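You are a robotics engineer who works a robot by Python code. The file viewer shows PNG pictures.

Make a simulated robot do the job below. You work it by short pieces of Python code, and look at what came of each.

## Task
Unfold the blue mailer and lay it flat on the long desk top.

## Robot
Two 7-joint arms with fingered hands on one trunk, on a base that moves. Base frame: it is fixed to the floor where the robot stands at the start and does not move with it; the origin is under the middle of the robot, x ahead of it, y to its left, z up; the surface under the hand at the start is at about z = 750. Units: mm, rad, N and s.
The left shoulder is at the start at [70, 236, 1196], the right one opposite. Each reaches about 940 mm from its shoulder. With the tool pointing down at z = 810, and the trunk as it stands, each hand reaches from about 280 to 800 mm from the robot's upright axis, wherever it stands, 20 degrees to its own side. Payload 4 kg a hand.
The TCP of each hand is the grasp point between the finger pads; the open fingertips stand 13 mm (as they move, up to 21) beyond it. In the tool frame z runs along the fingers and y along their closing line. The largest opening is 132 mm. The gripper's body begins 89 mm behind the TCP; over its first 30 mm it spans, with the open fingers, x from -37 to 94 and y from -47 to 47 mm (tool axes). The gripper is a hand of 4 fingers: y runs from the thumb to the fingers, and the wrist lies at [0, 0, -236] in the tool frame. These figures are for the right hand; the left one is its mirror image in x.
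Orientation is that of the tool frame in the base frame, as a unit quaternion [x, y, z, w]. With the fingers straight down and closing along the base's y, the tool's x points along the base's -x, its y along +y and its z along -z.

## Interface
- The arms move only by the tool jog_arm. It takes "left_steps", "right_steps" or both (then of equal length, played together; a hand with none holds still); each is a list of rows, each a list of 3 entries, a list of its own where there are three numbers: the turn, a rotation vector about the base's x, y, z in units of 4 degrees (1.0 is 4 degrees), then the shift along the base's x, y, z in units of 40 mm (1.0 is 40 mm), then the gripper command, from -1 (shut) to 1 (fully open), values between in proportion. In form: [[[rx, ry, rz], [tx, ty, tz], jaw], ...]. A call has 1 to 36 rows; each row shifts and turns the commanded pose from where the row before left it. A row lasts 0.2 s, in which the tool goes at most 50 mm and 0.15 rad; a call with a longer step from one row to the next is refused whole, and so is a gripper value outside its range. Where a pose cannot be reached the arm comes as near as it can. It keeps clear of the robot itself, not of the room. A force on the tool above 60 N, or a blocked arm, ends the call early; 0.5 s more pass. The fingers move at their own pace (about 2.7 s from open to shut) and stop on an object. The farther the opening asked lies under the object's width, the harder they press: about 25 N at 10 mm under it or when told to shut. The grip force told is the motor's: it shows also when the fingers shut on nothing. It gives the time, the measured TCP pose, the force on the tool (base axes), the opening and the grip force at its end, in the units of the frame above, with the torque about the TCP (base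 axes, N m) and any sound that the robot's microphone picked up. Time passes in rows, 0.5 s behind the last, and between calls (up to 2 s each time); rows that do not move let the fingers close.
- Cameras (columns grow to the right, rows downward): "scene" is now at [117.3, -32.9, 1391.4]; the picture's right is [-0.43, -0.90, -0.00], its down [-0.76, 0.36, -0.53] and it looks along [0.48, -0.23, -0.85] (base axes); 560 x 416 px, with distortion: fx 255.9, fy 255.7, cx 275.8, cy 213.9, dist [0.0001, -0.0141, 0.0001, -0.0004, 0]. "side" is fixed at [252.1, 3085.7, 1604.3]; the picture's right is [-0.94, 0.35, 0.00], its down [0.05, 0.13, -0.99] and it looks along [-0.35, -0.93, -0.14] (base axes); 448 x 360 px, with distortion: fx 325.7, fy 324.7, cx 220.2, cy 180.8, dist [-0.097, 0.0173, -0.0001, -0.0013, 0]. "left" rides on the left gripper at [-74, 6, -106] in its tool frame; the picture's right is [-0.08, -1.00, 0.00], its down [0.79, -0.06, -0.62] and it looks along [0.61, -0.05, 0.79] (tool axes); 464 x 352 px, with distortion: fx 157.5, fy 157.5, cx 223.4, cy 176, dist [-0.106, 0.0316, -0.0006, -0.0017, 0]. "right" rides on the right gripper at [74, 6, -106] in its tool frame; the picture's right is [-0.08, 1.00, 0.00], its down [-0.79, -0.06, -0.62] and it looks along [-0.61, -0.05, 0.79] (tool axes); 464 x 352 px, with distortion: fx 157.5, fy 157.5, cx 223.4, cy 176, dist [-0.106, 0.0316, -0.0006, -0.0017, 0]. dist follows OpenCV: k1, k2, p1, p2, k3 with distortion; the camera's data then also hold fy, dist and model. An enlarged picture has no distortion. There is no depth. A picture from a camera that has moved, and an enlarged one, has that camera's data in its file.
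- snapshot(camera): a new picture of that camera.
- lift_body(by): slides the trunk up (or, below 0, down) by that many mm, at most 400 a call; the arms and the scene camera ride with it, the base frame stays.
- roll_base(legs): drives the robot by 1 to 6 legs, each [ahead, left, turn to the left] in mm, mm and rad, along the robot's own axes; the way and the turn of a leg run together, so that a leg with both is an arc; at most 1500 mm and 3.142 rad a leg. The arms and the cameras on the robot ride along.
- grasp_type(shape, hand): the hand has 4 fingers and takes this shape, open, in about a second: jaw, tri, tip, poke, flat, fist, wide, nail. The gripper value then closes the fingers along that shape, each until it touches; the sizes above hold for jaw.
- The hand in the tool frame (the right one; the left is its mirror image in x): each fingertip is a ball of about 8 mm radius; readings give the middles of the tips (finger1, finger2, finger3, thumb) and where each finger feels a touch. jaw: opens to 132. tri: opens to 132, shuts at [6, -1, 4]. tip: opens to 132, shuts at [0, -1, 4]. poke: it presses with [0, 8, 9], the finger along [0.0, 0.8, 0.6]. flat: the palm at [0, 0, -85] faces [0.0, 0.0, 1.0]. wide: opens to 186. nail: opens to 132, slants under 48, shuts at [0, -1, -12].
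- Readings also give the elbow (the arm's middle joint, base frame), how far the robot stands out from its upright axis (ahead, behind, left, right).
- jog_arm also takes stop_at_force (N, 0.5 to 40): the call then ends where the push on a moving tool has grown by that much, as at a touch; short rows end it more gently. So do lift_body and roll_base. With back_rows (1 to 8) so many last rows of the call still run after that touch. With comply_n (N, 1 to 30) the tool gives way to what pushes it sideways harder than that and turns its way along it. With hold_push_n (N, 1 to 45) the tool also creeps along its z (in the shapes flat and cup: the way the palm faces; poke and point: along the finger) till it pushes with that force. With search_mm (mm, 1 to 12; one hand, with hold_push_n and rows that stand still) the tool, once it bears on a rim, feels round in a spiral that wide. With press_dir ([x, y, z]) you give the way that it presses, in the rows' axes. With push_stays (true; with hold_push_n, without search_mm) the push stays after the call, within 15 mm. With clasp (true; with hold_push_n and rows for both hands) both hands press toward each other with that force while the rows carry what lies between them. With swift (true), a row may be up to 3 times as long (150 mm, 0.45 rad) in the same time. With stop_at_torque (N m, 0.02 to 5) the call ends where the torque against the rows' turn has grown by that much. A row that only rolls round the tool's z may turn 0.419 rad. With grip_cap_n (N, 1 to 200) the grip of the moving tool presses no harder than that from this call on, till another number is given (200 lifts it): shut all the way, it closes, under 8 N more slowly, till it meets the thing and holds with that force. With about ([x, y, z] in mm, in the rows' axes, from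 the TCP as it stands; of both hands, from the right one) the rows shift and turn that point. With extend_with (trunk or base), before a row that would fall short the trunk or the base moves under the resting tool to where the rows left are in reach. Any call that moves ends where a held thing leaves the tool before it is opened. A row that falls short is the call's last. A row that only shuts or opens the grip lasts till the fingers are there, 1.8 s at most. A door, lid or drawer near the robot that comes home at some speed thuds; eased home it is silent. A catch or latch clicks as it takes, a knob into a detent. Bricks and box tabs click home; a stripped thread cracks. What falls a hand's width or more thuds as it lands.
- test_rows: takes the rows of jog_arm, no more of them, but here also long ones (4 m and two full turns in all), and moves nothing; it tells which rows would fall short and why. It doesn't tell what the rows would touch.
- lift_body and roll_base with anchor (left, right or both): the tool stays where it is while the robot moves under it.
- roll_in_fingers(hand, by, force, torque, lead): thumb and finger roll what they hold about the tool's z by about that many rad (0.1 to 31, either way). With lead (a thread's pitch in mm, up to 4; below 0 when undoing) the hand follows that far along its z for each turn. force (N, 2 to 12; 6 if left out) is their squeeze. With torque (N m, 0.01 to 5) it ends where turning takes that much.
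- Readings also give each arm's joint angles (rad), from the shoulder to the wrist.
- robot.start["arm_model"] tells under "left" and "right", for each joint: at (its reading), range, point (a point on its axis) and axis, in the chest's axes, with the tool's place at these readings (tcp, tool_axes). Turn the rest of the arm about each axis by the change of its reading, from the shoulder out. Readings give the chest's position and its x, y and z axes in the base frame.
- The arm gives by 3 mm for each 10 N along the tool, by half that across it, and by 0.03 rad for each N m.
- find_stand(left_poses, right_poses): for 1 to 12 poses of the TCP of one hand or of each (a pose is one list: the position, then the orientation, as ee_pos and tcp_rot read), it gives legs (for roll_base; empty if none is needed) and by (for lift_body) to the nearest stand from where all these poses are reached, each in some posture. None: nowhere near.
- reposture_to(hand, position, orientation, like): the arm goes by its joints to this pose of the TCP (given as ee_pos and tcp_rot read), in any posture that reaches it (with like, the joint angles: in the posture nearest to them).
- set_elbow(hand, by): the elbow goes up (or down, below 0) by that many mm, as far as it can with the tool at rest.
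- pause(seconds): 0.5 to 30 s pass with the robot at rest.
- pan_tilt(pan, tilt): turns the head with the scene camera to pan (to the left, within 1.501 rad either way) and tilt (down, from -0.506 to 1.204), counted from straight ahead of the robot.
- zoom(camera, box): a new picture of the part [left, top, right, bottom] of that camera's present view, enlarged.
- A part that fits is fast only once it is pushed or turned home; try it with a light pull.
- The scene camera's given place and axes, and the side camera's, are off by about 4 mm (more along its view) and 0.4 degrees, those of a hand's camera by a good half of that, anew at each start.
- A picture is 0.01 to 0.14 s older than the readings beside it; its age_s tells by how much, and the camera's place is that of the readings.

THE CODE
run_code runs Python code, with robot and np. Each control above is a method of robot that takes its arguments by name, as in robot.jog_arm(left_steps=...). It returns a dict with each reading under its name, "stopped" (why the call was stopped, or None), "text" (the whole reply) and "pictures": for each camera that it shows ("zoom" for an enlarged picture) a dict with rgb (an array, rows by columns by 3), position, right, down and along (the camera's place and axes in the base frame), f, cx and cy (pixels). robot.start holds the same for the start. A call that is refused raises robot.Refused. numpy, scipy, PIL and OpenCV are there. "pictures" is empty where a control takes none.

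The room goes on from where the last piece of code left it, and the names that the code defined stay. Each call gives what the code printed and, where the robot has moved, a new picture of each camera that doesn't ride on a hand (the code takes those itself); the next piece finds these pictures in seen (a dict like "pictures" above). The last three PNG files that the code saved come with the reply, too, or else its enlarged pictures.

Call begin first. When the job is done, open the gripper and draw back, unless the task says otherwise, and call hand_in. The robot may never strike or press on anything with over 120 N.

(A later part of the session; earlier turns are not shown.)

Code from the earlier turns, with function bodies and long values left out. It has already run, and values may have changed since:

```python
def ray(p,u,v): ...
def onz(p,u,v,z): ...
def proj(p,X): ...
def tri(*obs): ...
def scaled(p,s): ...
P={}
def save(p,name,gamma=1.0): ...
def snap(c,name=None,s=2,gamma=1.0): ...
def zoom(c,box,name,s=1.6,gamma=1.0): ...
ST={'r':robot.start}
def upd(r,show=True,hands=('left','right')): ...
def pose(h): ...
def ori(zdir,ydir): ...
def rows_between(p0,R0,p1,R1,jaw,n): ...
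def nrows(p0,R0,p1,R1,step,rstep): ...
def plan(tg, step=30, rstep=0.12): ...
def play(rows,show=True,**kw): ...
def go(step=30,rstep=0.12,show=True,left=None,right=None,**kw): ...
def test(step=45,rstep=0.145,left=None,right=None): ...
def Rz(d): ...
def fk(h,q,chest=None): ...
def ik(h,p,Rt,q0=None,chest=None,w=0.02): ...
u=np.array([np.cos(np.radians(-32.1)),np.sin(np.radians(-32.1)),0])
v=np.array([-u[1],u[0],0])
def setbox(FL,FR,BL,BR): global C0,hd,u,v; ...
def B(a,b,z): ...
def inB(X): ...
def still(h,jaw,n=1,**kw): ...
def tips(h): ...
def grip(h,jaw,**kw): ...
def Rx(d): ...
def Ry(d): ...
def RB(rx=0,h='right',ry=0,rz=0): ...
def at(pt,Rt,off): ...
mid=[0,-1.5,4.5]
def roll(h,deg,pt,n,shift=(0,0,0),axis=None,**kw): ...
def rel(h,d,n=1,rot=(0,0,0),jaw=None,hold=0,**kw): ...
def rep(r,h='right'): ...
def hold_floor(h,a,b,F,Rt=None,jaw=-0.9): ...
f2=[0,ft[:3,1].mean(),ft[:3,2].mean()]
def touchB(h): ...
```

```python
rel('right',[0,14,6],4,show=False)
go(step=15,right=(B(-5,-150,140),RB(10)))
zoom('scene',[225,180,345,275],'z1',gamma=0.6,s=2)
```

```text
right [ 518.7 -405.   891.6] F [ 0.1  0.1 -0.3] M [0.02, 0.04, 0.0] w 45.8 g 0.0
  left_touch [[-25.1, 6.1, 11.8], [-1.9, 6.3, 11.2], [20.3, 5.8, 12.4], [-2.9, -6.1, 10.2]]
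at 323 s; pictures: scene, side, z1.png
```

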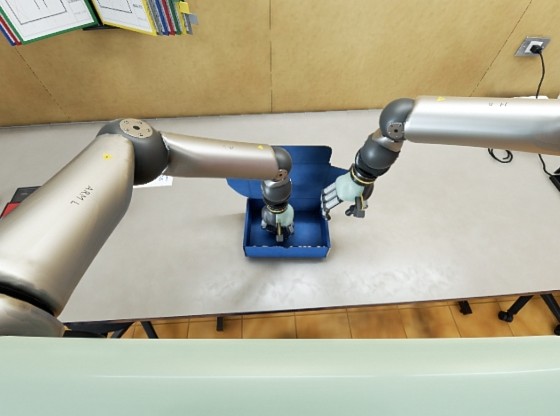

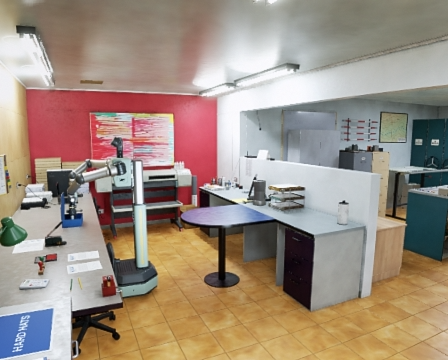

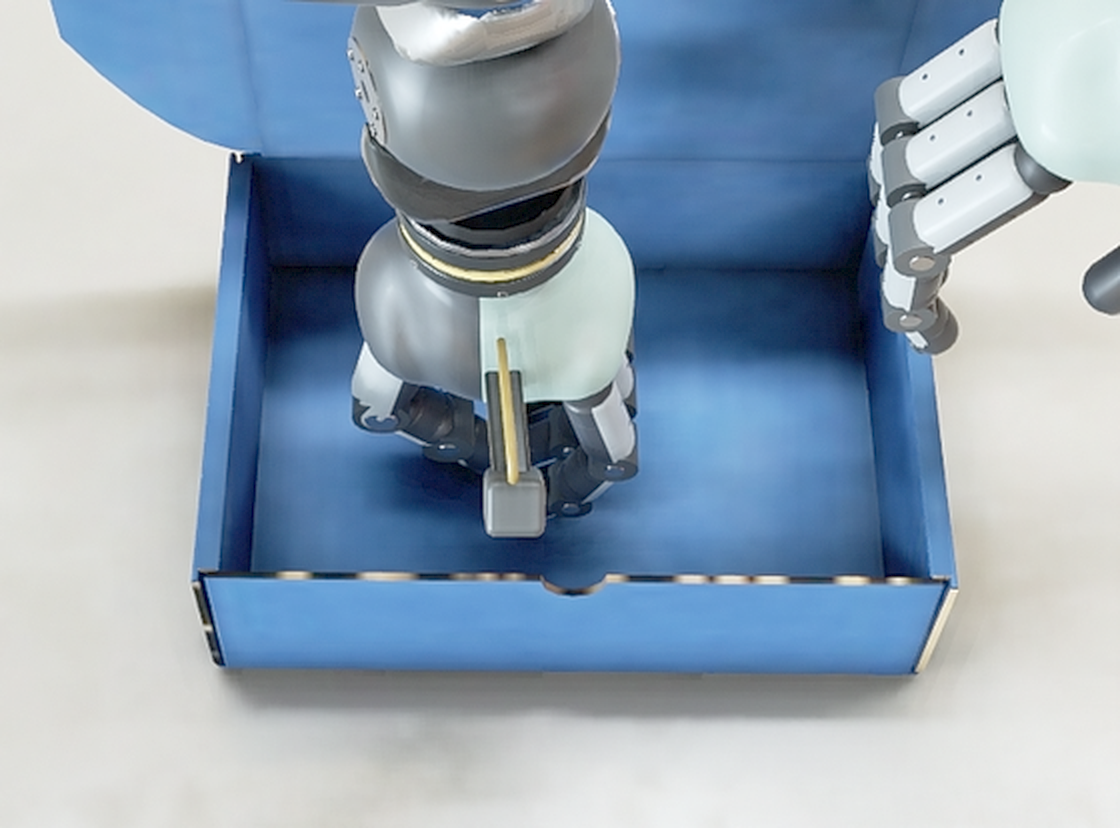

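```python
z1=P['z1']
FL,FR,BL,BR=[onz(z1,*uv,825) for uv in [(192,580),(959,587),(231,151),(912,157)]]
setbox(FL,FR,BL,BR)
def hold_floor(h,a,b,F,Rt=None,jaw=-0.9,z0=32):
    Rt=Rt or RB(0,h)
    p,_=pose(h)
    if p[2]<785: go(step=8,show=False,**{h:([p[0],p[1],785],None,jaw)})
    go(step=15,show=False,**{h:(B(a,b,z0),Rt,jaw)})
    go(step=2,show=False,stop_at_force=2,**{h:(B(a,b,5),Rt)})
    r=play({h:[[[0,0,0],[0,0,0],jaw]]*8},show=False,hold_push_n=F,push_stays=True,press_dir=[0,0,-1]); rep(r,h)
hold_floor('left',-3,-35,42,RB(-20,'left'))
grip('right',-0.5)
Rt=RB(0)
go(step=10,rstep=0.08,right=[(at(B(-3,-121,110),Rt,mid),Rt),(at(B(-3,-121,60),Rt,mid),Rt)],stop_at_force=6)
grip('right',-1,grip_cap_n=200)
print(np.array([inB(t) for t in tips('right')]))
zoom('scene',[305,225,345,265],'z1',gamma=0.6,s=1.5)
zoom('scene',[225,180,345,275],'z2',gamma=0.6,s=2)
```

```text
centre [ 525.7 -264.1  750. ] hd -0.6436346849048107 -0.8244985965278611 W 253.84163923769816 D 175.67303320125183
[ -1.1 -35.   12.5] F [-2.9, 6.31, 29.51] M [0.01, 0.13, -0.01] w 6.6  
right [ 516.9 -405.8  891.5] F [-0.5 -0.9  0. ] M [0.01, 0.0, 0.01] w 33.2 g 0.2
  left_touch [None, None, None, [-2.1, -4.6, 10.1]]
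right [ 523.  -382.8  814.5] F [ 0.4 -0.1  0.6] M [-0.01, 0.02, 0.03] w 33.2 g 0.1
  left_touch [None, None, None, [-2.5, -6.6, 10.1]]
right [ 522.9 -382.3  812.9] F [1.8 0.5 0. ] M [0.07, 0.0, 0.02] w 6.9 g 25.3
  left_touch [None, None, None, [-2.0, -5.2, 10.0]]
  right_touch [[23.0, 1.7, 3.8], [-0.3, 0.1, 4.9], [-23.5, 1.0, 4.7], [-0.3, -9.4, 2.8]]
[[ -24.3 -111.7   57.7]
 [  -0.9 -111.6   57.7]
 [  21.5 -111.1   58.3]
 [  -0.8 -133.6   60.4]]
at 339 s; pictures: scene, side, z1.png, z2.png
```

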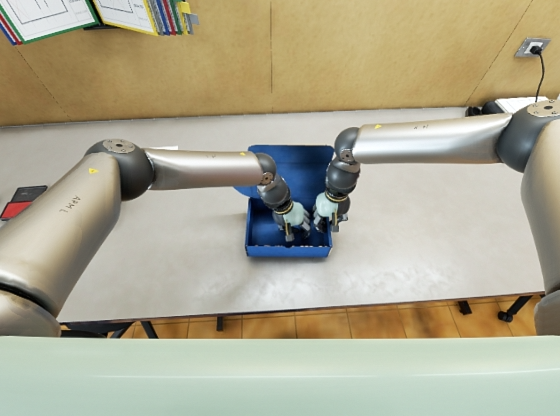

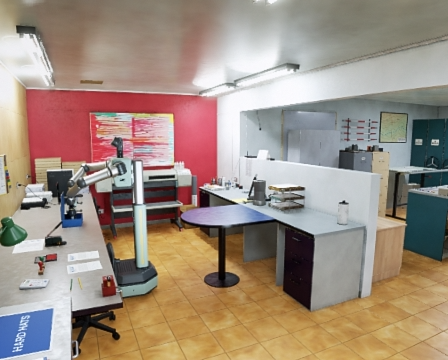

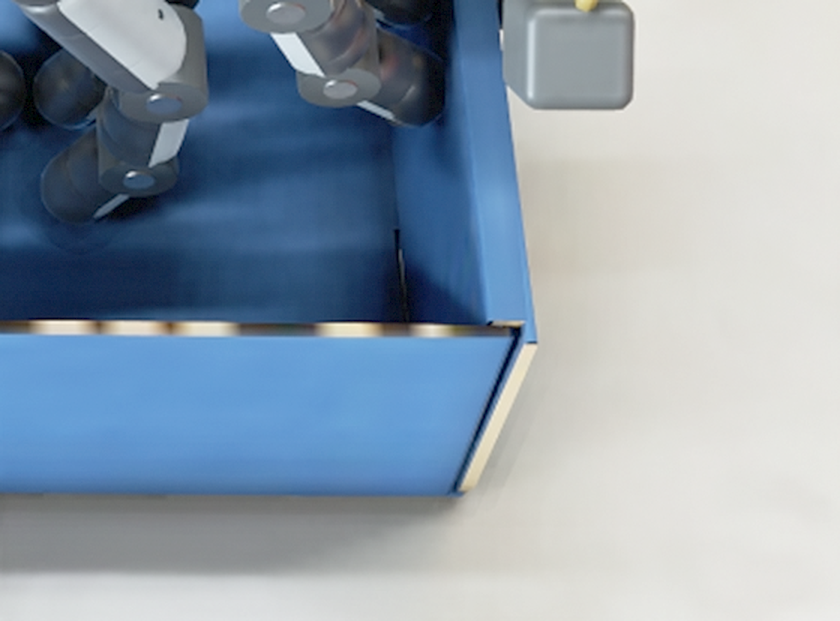

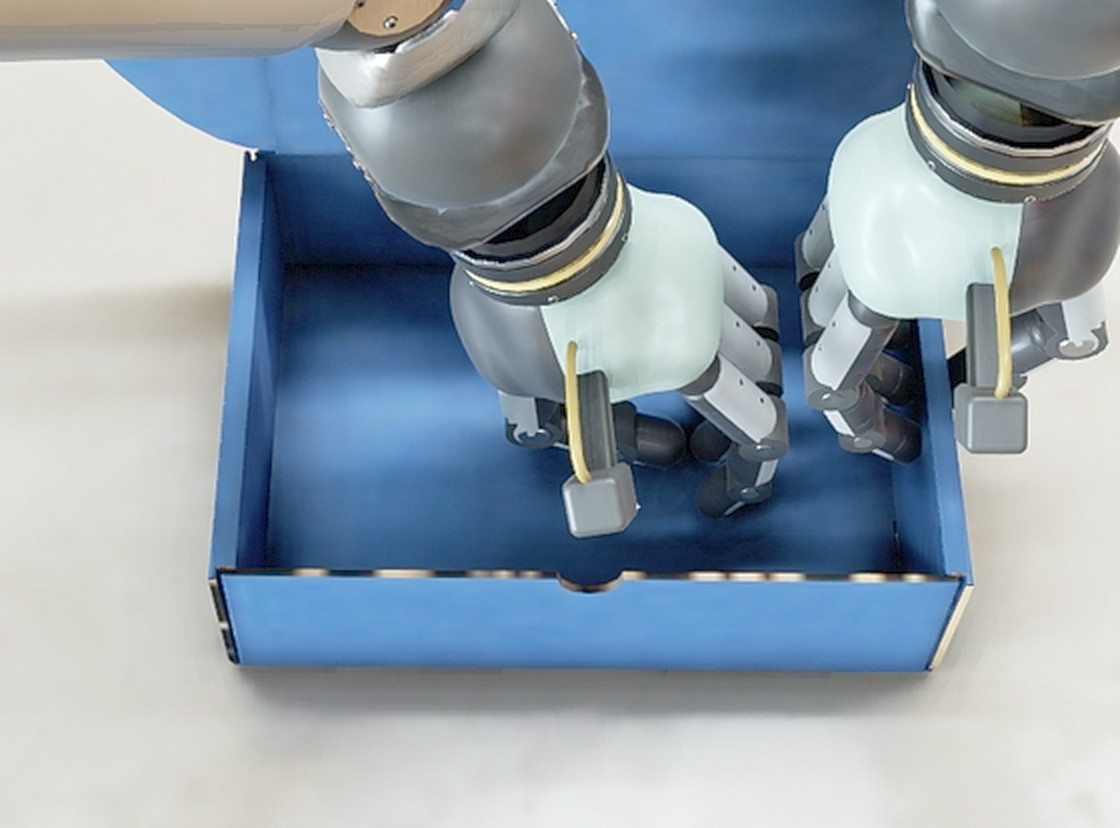

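```python
for k in range(8):
    th=tips('right')[3]
    r=roll('right',4,th+v*7,3,shift=(0,0,1.3),show=False); r=still('right',-1,3,show=False); rep(r)
    print('   L',r.get('left_mean force'),np.array([inB(t) for t in tips('right')])[[1,3]].ravel())
    if r['right_mean force'][2]<-27: break
zoom('scene',[305,225,345,265],'z2',gamma=0.6,s=1.5)
snap('left',gamma=0.5)
```

```text
[  -1.4 -119.4   63.8] F [1.53, -1.05, -5.35] M [-0.01, -0.05, 0.0] w 6.3  
   L [-5.15, 4.7, 43.14] [  -0.9 -112.    59.7   -0.8 -134.6   60.4]
[  -1.5 -119.8   64.2] F [2.88, -0.9, -8.24] M [-0.02, 0.01, 0.01] w 6.3  
   L [-5.38, 4.33, 42.97] [  -1.4 -111.6   58.9   -0.9 -134.8   59.7]
[  -1.7 -119.8   65.3] F [3.15, -1.35, -10.96] M [-0.09, 0.03, 0.02] w 6.3  
   L [-5.68, 5.24, 43.38] [  -1.9 -113.8   60.8   -1.1 -134.4   59.8]
[  -2.1 -120.4   64.4] F [4.35, -0.03, -12.85] M [-0.16, 0.01, 0.03] w 6.1  
   L [-6.04, 5.95, 43.14] [  -2.4 -112.2   60.2   -1.5 -134.6   57.9]
[  -2.7 -120.6   65.7] F [2.94, -0.5, -15.97] M [-0.18, -0.02, 0.02] w 6.0  
   L [-5.89, 5.43, 43.56] [  -3.1 -112.1   62.    -2.1 -134.3   58.3]
[  -2.3 -120.6   66.4] F [2.85, -0.2, -18.73] M [-0.14, -0.02, 0.0] w 5.0  
   L [-5.96, 5.48, 43.71] [  -2.7 -111.8   63.5   -1.7 -133.8   58.1]
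[  -1.4 -122.5   67. ] F [3.71, 0.97, -20.78] M [-0.23, -0.04, -0.01] w 4.6  
   L [-6.0, 5.75, 43.64] [  -1.7 -113.5   64.7   -0.8 -135.1   57.8]
[  -0.8 -123.6   69.8] F [4.04, 1.84, -23.0] M [-0.2, -0.07, 0.01] w 4.5  
   L [-6.12, 5.49, 43.8] [  -1.1 -114.4   68.1   -0.2 -135.5   59.7]
at 352 s; pictures: scene, side, z2.png, left.png
```

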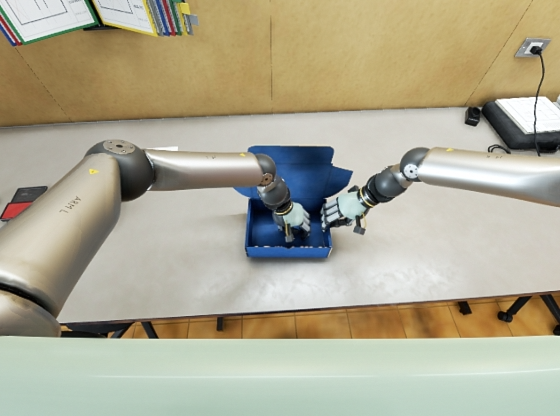

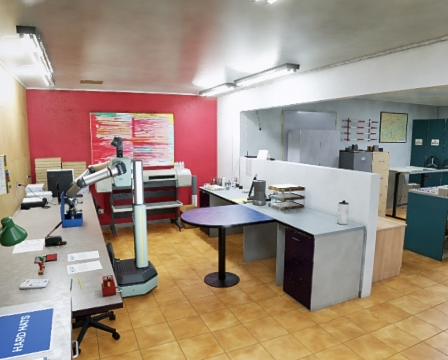

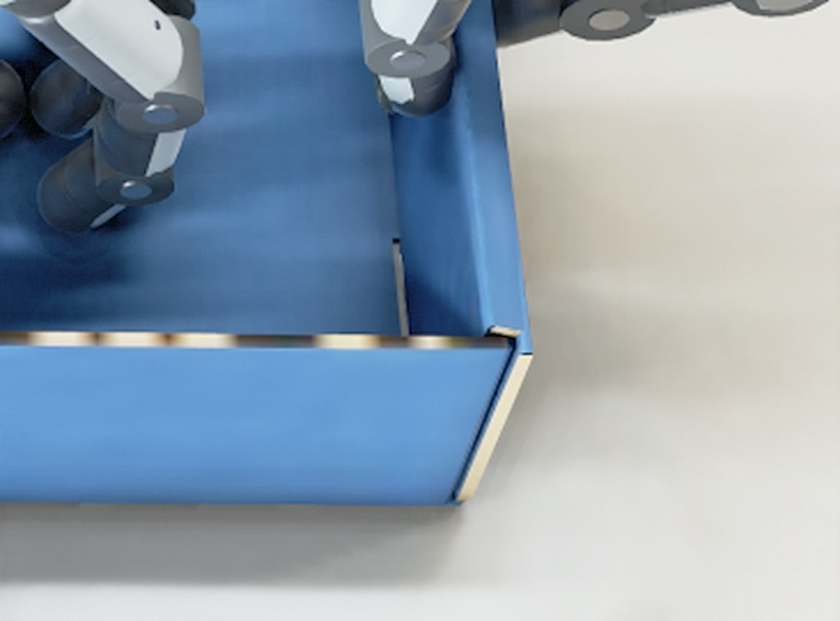

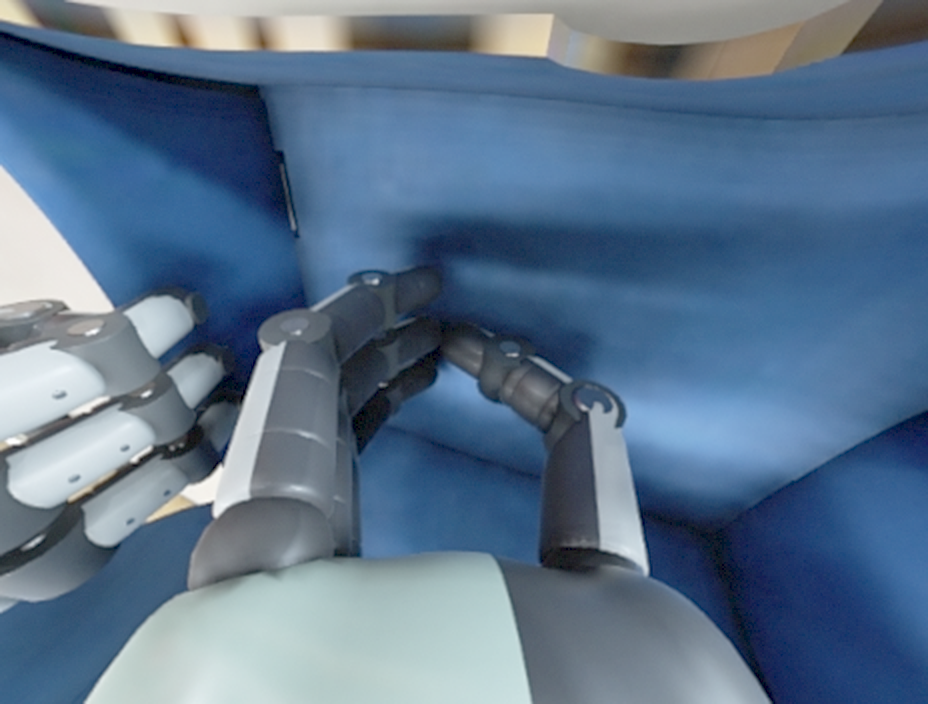

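```python
zoom('left',[110,60,175,130],'z1',gamma=0.45,s=2)
for k in range(2):
    r=rel('right',[0,0,1.2],2,hold=3,show=False); rep(r); print('   L',r.get('left_mean force'),np.array([inB(t) for t in tips('right')])[[1,3]].ravel())
zoom('scene',[305,225,345,265],'z2',gamma=0.6,s=1.5)
zoom('left',[110,60,175,130],'z3',gamma=0.45,s=2)
```

```text
[  -0.9 -124.    70. ] F [4.24, 2.11, -24.1] M [-0.19, -0.06, 0.0] w 4.5  
   L [-5.92, 5.3, 43.36] [  -1.2 -114.8   68.4   -0.3 -135.9   59.9]
[  -2.8 -122.4   67.7] F [4.27, 2.1, -25.05] M [-0.23, -0.05, 0.01] w 4.5  
   L [-5.62, 4.77, 43.25] [  -3.1 -113.2   66.    -2.2 -134.4   57.6]
at 354 s; pictures: scene, side, z1.png, z2.png, z3.png
```

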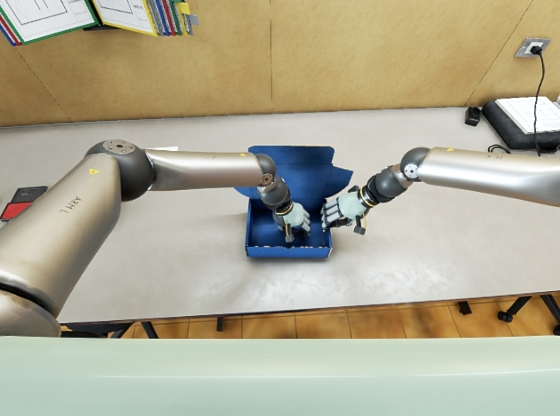

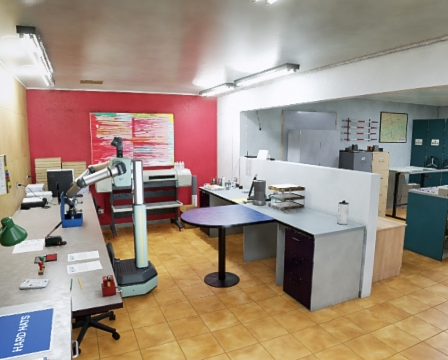

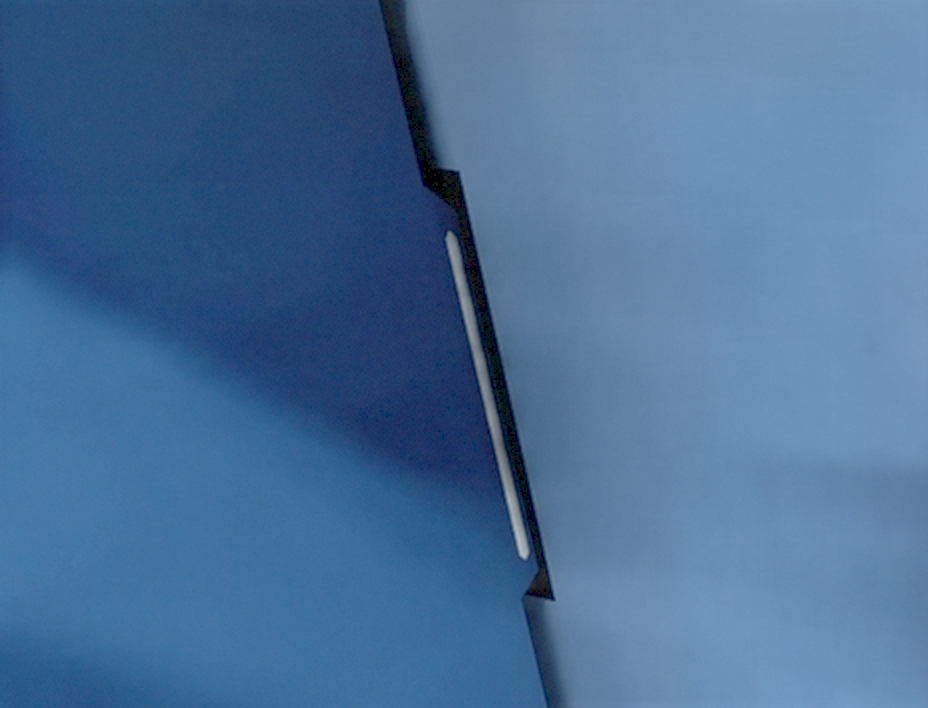

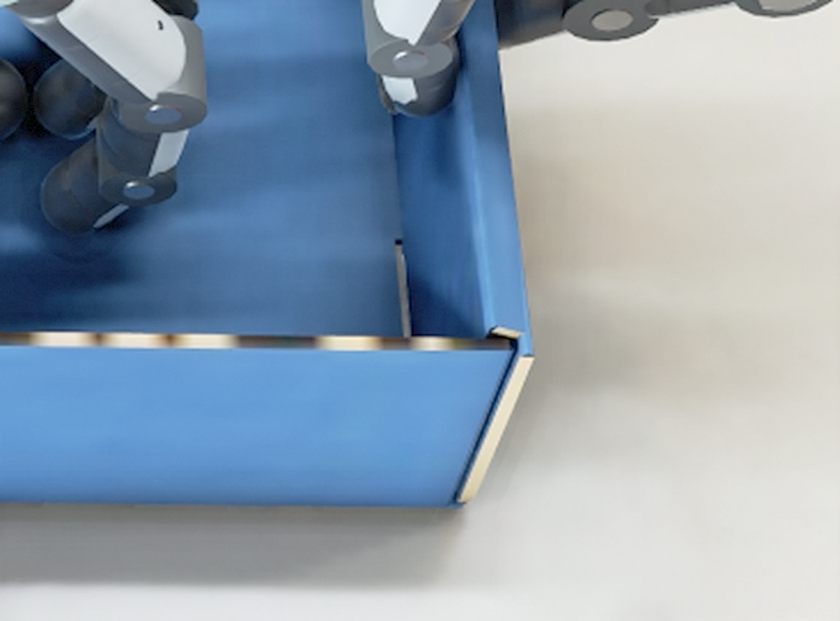

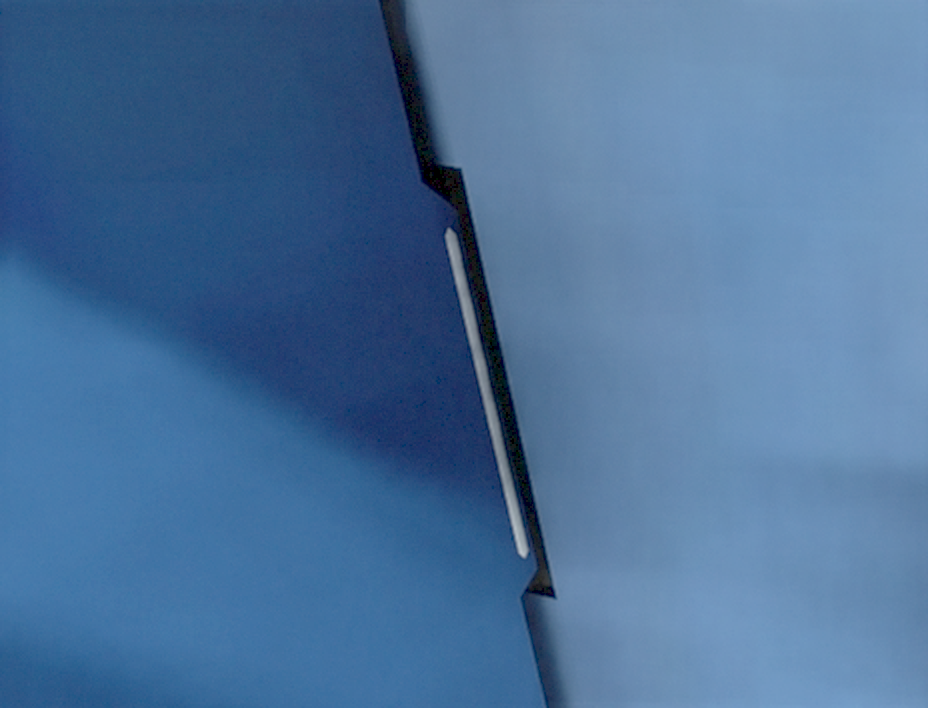

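```python
for k in range(2):
    th=tips('right')[3]
    r=roll('right',3,th+v*7,3,shift=(0,0,1.0),show=False); r=still('right',-1,3,show=False); rep(r)
    print('   L',r.get('left_mean force'),np.array([inB(t) for t in tips('right')])[[1,3]].ravel(),touchB('right'))
zoom('scene',[305,225,345,265],'z2',gamma=0.6,s=1.5)
zoom('left',[110,60,175,130],'z3',gamma=0.45,s=2)
```

```text
[  -3.5 -123.5   70.4] F [4.98, 1.96, -26.97] M [-0.27, -0.04, -0.01] w 4.6  
   L [-6.12, 3.32, 43.28] [  -3.8 -114.2   69.2   -2.9 -134.9   59.8] [[-26.6, -119.3, 70.7], [-3.3, -118.3, 68.8], [19.5, -119.7, 69.6], [-3.2, -127.9, 58.4]]
[  -3.4 -124.1   70.6] F [3.8, 2.6, -27.5] M [-0.4, -0.01, 0.04] w 4.0  
   L [-5.95, 3.08, 43.04] [  -3.7 -114.7   69.8   -2.9 -134.9   59.4] [[-26.7, -118.2, 70.3], [-3.7, -119.1, 69.0], [19.8, -119.5, 70.4], [-3.4, -128.5, 58.9]]
at 357 s; pictures: scene, side, z2.png, z3.png
```

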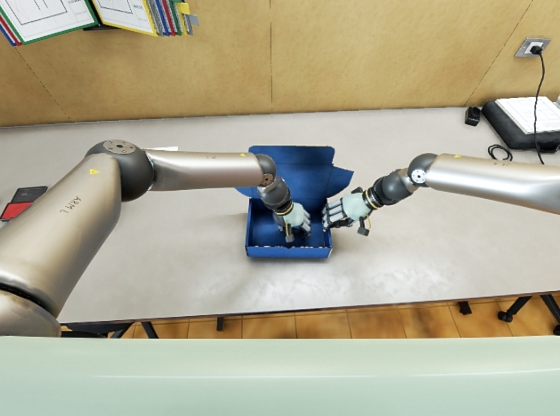

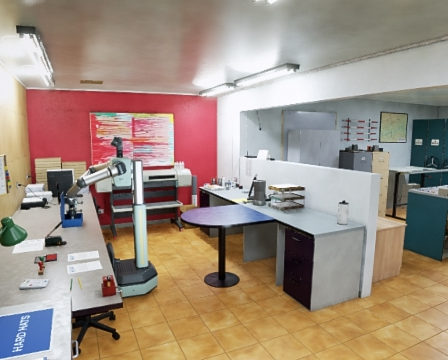

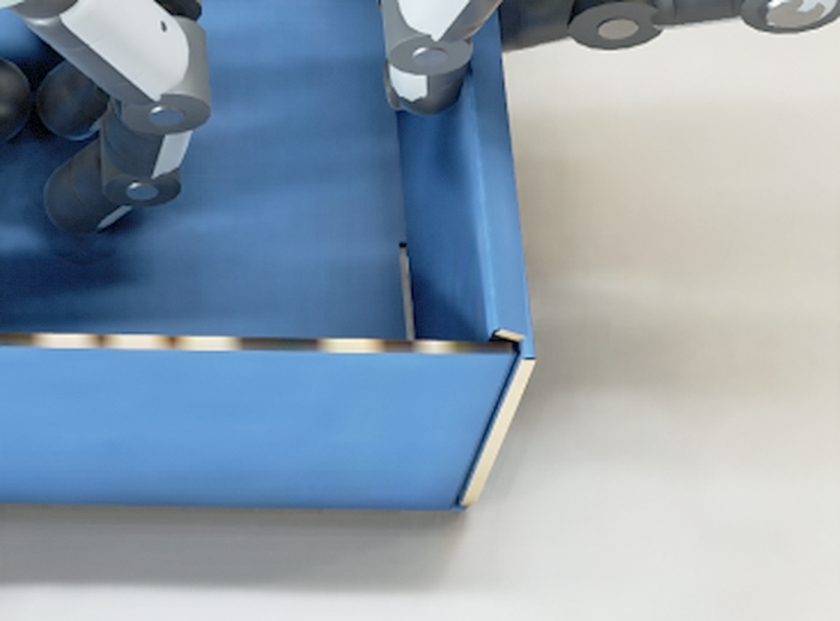

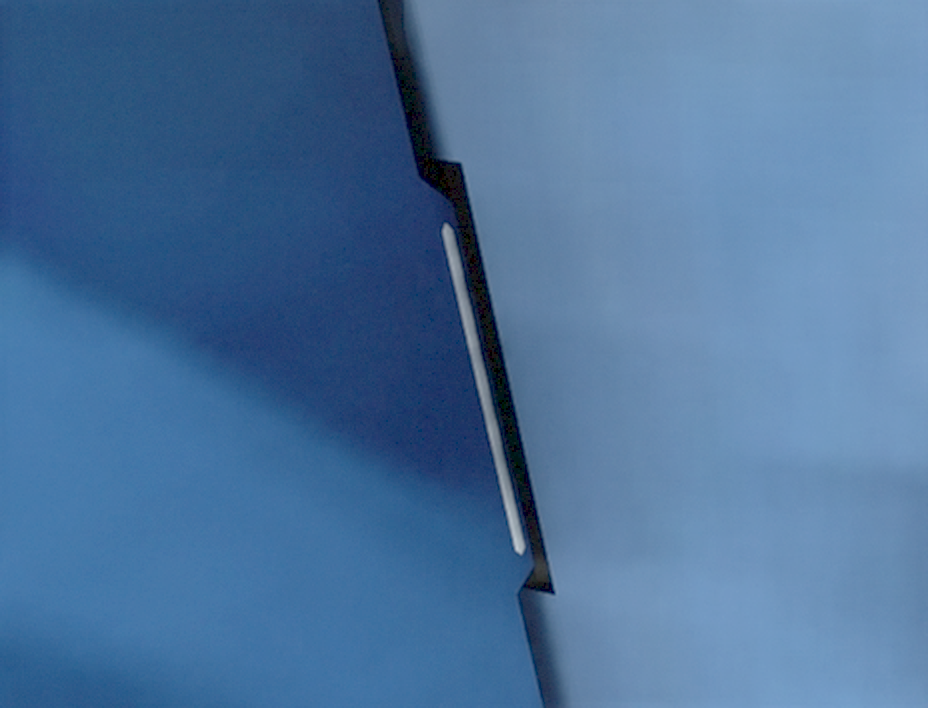

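```python
th=tips('right')[3]
r=roll('right',3,th+v*7,3,shift=(0,0,1.0),show=False); r=still('right',-1,3,show=False); rep(r)
print('   L',r.get('left_mean force'),np.array([inB(t) for t in tips('right')])[[1,3]].ravel(),touchB('right'))
zoom('left',[110,60,175,130],'z1',gamma=0.45,s=2)
r=still('right',-0.5,3); print(r['text'][-300:])
zoom('scene',[305,225,345,265],'z2',gamma=0.6,s=1.5)
zoom('left',[110,60,175,130],'z3',gamma=0.45,s=2)
```

```text
[  -3.8 -125.3   70.6] F [3.81, 2.26, -29.17] M [-0.39, -0.06, 0.02] w 4.3  
   L [-5.85, 2.22, 42.9] [  -4.1 -115.9   70.4   -3.6 -135.4   57.6] [[-27.1, -119.3, 70.6], [-2.9, -119.9, 69.4], [19.0, -120.1, 71.0], [-4.9, -129.2, 58.0]]
right [ 523. -389.  819.] F [ 0.5 -0.1  0. ] M [0.03, -0.01, 0.0] w 34.8 g 0.0
  left_touch [None, None, None, [-1.8, -5.0, 9.5]]
 [2.618, -4.014]
trunk travel left (down, up): [-783.0, 157.0]
robot x, y, heading: [2.1, -227.0, 0.002]
stands out: [579.0, 288.0, 333.0, 557.0]
chest position: [0.2, -231.3, 1302.7]
chest axes: [[1.0, 0.0018, 0.0001], [-0.0018, 1.0, 0.0006], [-0.0001, -0.0006, 1.0]]
head pan, tilt: [-0.002, 1.002]
at 362 s; pictures: scene, side, z1.png, z2.png, z3.png
```

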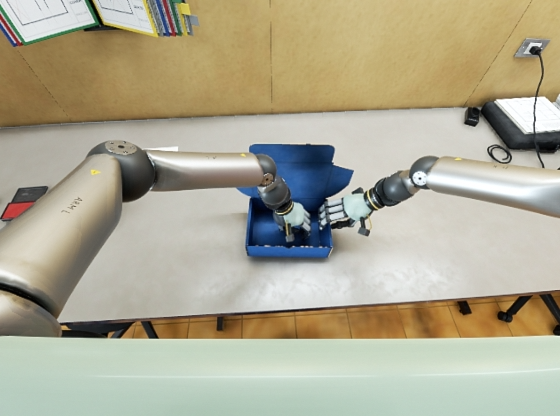

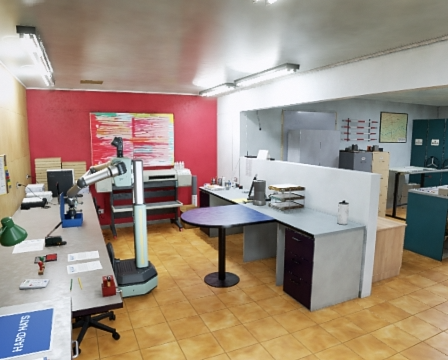

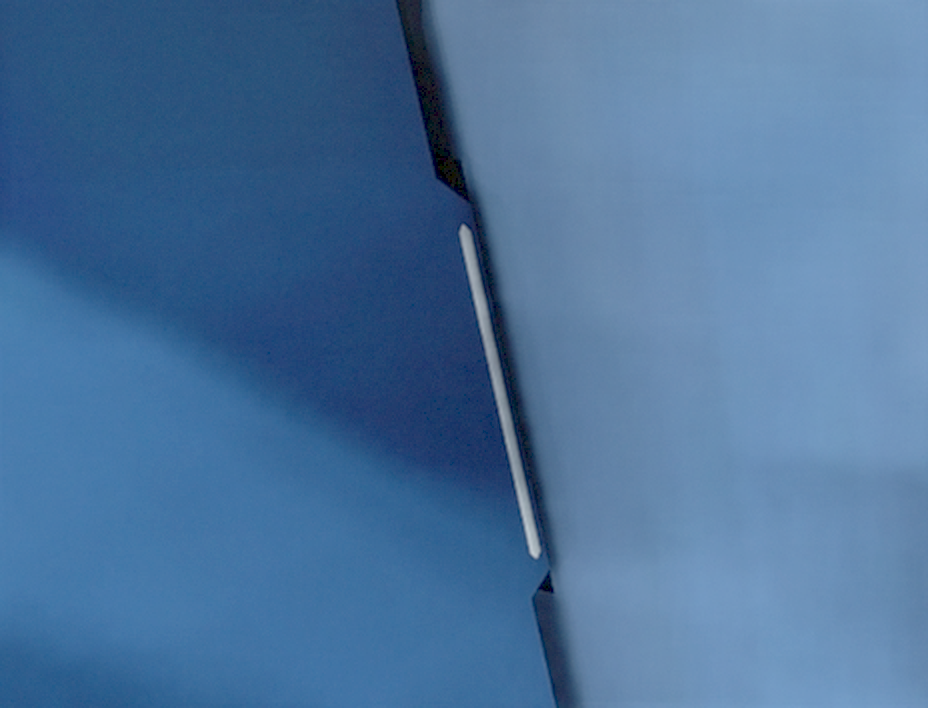

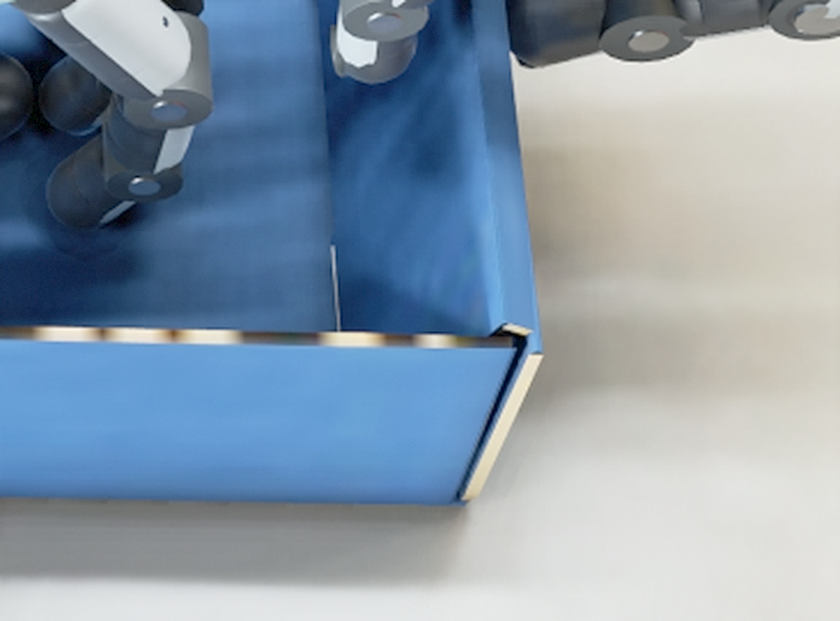

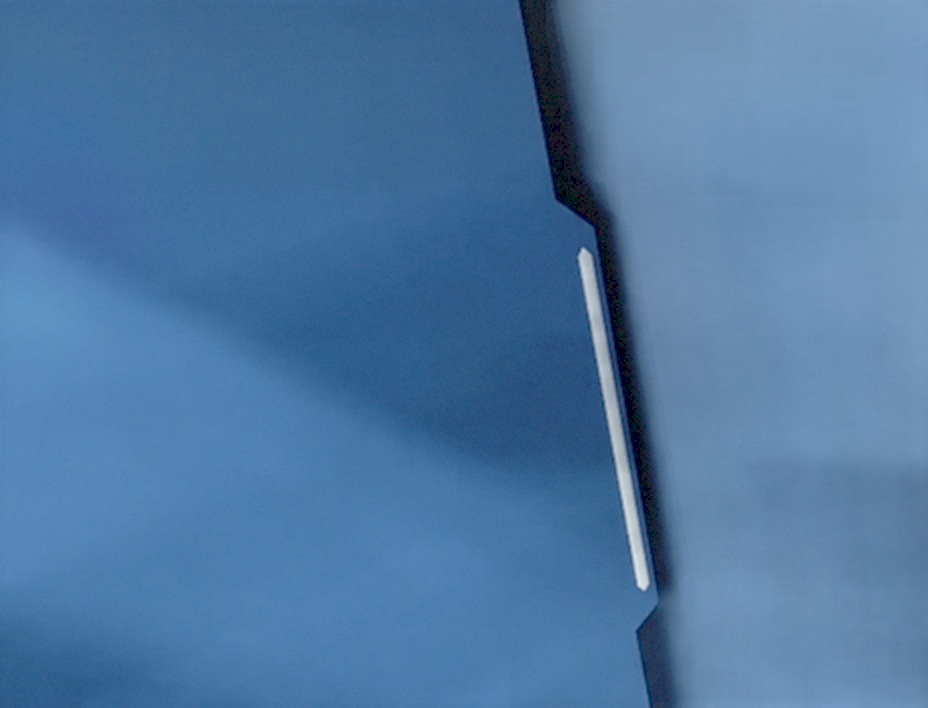

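```python
rel('right',[0,-3,50],5,show=False)
go(step=15,right=(B(-15,-215,150),RB(10),-0.9),show=False)
rel('left',[0,0,18],4,show=False)
go(step=15,left=[(B(-10,0,130),RB(-10,'left')),(B(-15,215,150),RB(0,'left'),-0.5)])
zoom('scene',[225,180,345,275],'z1',gamma=0.6,s=2)
```

```text
left [511.7 -42.2 888.2] F [-0.1  0.2  0.2] M [0.02, -0.02, -0.01] w 31.5 g 0.0
at 372 s; pictures: scene, side, z1.png
```

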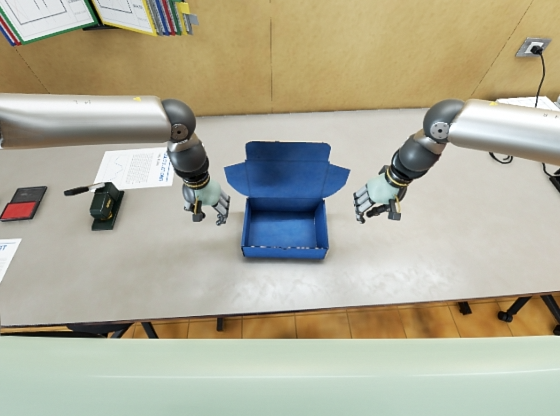

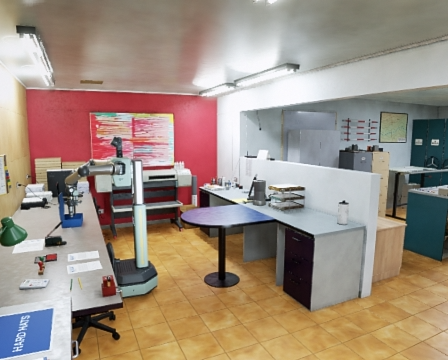

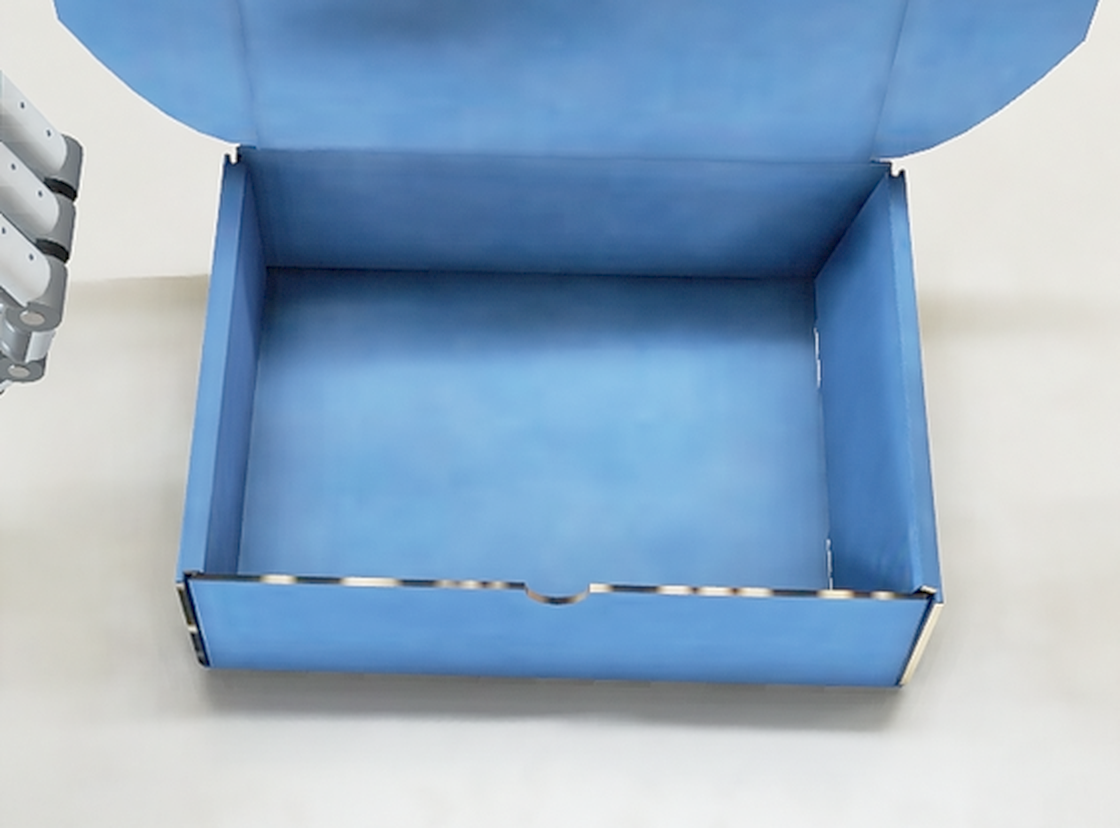

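```python
z1=P['z1']
FL,FR,BL,BR=[onz(z1,*uv,825) for uv in [(176,581),(944,603),(225,154),(905,170)]]
setbox(FL,FR,BL,BR)
go(step=20,right=[(B(-8,-100,150),RB(10),-0.9),(B(-8,20,125),RB(20))],left=[(B(-8,200,150),RB(0,'left'))]*2)
hold_floor('right',-6,35,44,RB(20,'right'))
Rt=RB(0,'left')
go(step=10,rstep=0.08,left=[(at(B(-6,121,115),Rt,mid),Rt),(at(B(-6,121,60),Rt,mid),Rt)],stop_at_force=6)
grip('left',-1,grip_cap_n=200)
print(np.array([inB(t) for t in tips('left')]))
zoom('scene',[225,180,345,275],'z2',gamma=0.6,s=2)
snap('right',gamma=0.5)
```

```text
centre [ 525.3 -258.9  750. ] hd -1.7229295834503233 -1.7206335412997649 W 253.83638138467214 D 175.2240844339685
left [522.3 -59.4 899.4] F [0.5 0.7 0.3] M [0.01, -0.01, -0.02] w 31.5 g 0.0
right [ 516.7 -239.5  876.1] F [-0.5  0.   0.3] M [-0.02, 0.0, 0.0] w 6.1 g 0.0
[-4.9 36.8 13.1] F [-3.02, -6.74, 30.62] M [0.01, 0.22, -0.03] w 6.6  
left [ 522.9 -140.9  815.4] F [-0.8 -0.3  0.7] M [-0.02, -0.01, 0.03] w 31.5 g 0.0
  right_touch [[25.5, 9.2, 13.6], [0.8, 9.4, 12.4], [-21.0, 8.5, 13.0], [2.3, -1.5, 7.4]]
left [ 522.4 -138.2  813.8] F [ 0.2  4.8 -0.1] M [-0.02, 0.01, -0.07] w 11.9 g 24.9
  left_touch [[-22.8, -3.7, 2.9], [0.2, -3.9, 2.9], [22.7, -3.6, 3.4], [-0.2, -12.6, 1.8]]
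  right_touch [[24.8, 8.6, 12.7], [0.9, 8.4, 12.5], [-20.4, 7.0, 12.9], [2.2, -0.4, 8.3]]
[[-28.6 118.5  60.4]
 [ -6.7 118.6  60.4]
 [ 16.7 118.9  61.3]
 [ -6.1 140.5  62.5]]
at 390 s; pictures: scene, side, z2.png, right.png
```

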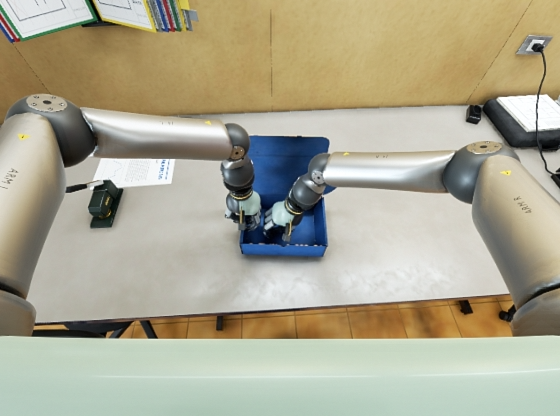

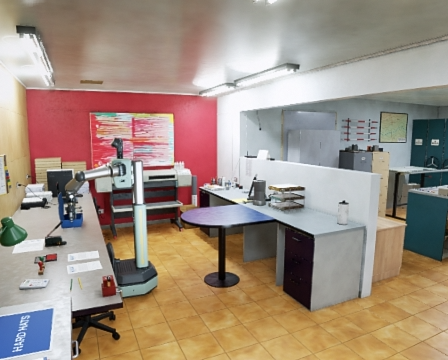

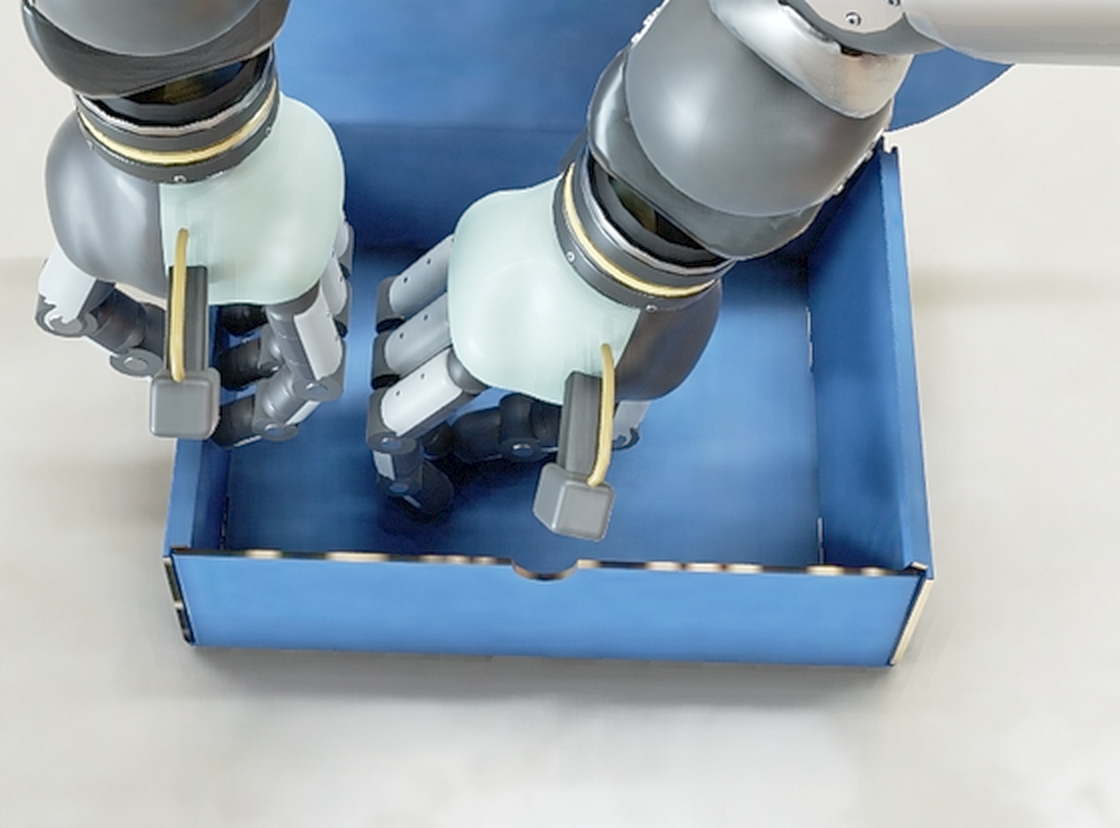

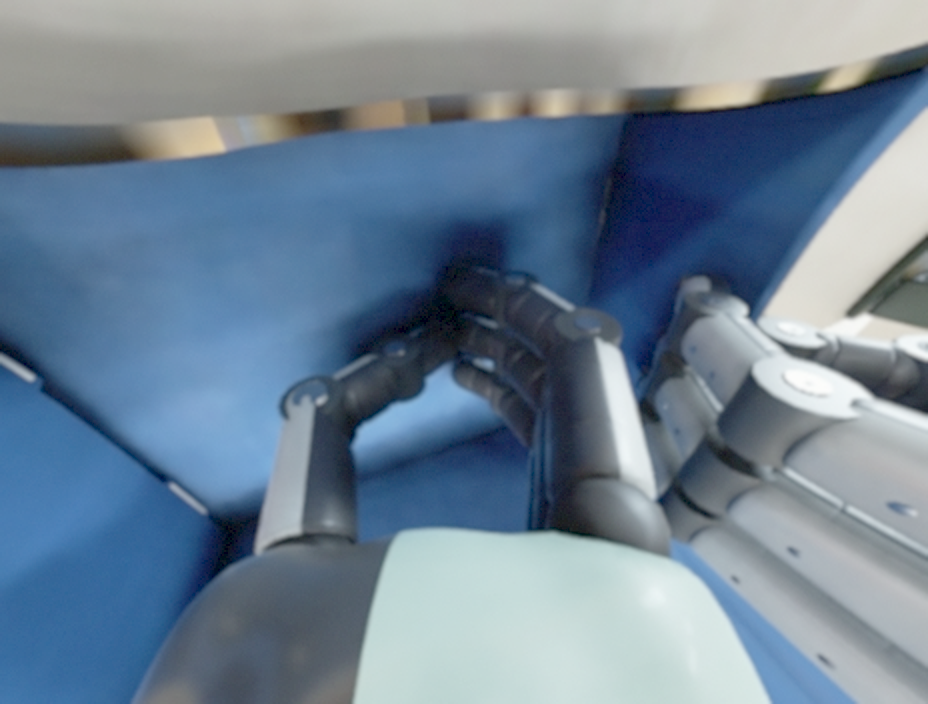

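```python
grip('left',-0.6)
go(step=5,left=(at(B(-4,128,59),Rt,mid),Rt))
grip('left',-1,grip_cap_n=200)
print(np.array([inB(t) for t in tips('left')]))
for k in range(9):
    th=tips('left')[3]
    r=roll('left',-4,th-v*7,3,shift=(0,0,1.4),show=False); r=still('left',-1,3,show=False); rep(r,'left')
    print('   R',r.get('right_mean force'),np.array([inB(t) for t in tips('left')])[[1,3]].ravel())
    if r['left_mean force'][2]<-27: break
zoom('scene',[222,225,262,265],'z2',gamma=0.6,s=1.5)
zoom('right',[275,65,340,135],'z3',gamma=0.45,s=2)
```

```text
left [ 523.6 -137.5  812.9] F [-1.   0.6  0.5] M [0.02, 0.04, 0.0] w 25.9 g 0.0
  left_touch [None, None, None, [0.3, -13.3, 3.1]]
  right_touch [[25.1, 9.4, 12.5], [1.2, 8.0, 10.9], [-21.4, 6.6, 12.8], [1.5, -1.5, 7.7]]
left [ 525.8 -134.9  813.9] F [-0.7 -0.3  0.8] M [0.03, 0.0, 0.03] w 26.9 g 0.1
  right_touch [[25.1, 8.6, 12.8], [1.2, 7.7, 11.2], [-20.7, 6.3, 12.8], [1.7, -1.1, 8.1]]
left [ 526.5 -134.8  813.7] F [0.4 2.5 0.7] M [-0.03, 0.01, 0.03] w 7.7 g 25.2
  left_touch [[-22.8, -1.0, 5.2], [-0.3, -1.8, 5.0], [22.6, -1.7, 4.3], [-0.4, -10.6, 3.0]]
  right_touch [[25.2, 9.1, 12.1], [1.5, 7.9, 11.8], [-21.3, 7.1, 13.1], [1.4, -1.1, 8.0]]
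[[-25.1 120.3  58.8]
 [ -2.7 119.8  59.5]
 [ 20.3 119.9  59.7]
 [ -2.7 142.2  60.3]]
[ -4.8 123.9  64.4] F [1.51, 2.21, -3.8] M [0.01, 0.0, 0.01] w 7.3  
   R [-3.67, -3.84, 42.71] [ -5.  119.3  60.5  -4.7 140.8  60.1]
[ -4.  125.5  65.1] F [1.52, 1.77, -6.09] M [0.05, 0.02, 0.0] w 7.2  
   R [-3.78, -3.52, 43.23] [ -4.2 120.7  61.6  -4.  142.1  59.6]
[ -4.3 125.1  66.4] F [1.81, 1.85, -11.08] M [0.02, 0.01, 0.0] w 7.2  
   R [-4.15, -4.16, 43.65] [ -4.5 120.   63.2  -4.2 141.3  59.8]
[ -3.4 125.3  67. ] F [2.38, 2.33, -16.92] M [0.06, 0.0, -0.01] w 6.6  
   R [-4.45, -4.35, 43.88] [ -3.6 120.1  64.1  -3.5 141.5  59.4]
[ -3.5 127.4  68. ] F [1.32, 2.34, -19.58] M [0.11, -0.02, -0.01] w 6.8  
   R [-4.38, -4.04, 43.88] [ -3.7 122.   65.5  -3.7 143.   59.3]
[ -3.4 126.8  68.9] F [1.87, 1.57, -22.84] M [0.12, 0.01, 0.0] w 6.8  
   R [-4.89, -4.43, 44.27] [ -2.4 120.6  65.6  -3.5 141.8  59.1]
[ -3.8 127.3  70.7] F [1.51, 0.91, -24.83] M [0.11, -0.03, 0.0] w 6.9  
   R [-4.58, -5.09, 44.93] [ -2.8 120.8  67.8  -3.3 143.   58.9]
[ -3.3 127.3  75.6] F [1.22, 0.27, -22.41] M [0.09, 0.02, -0.03] w 7.5  
   R [-4.15, -4.75, 44.65] [ -2.3 120.7  73.2  -2.9 142.2  62.7]
[ -3.4 127.3  76.7] F [1.49, -0.68, -23.51] M [0.15, -0.03, 0.05] w 7.7  
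   R [-4.64, -4.7, 44.37] [ -2.4 120.5  74.7  -3.5 142.4  62.9]
at 416 s; pictures: scene, side, z2.png, z3.png
```

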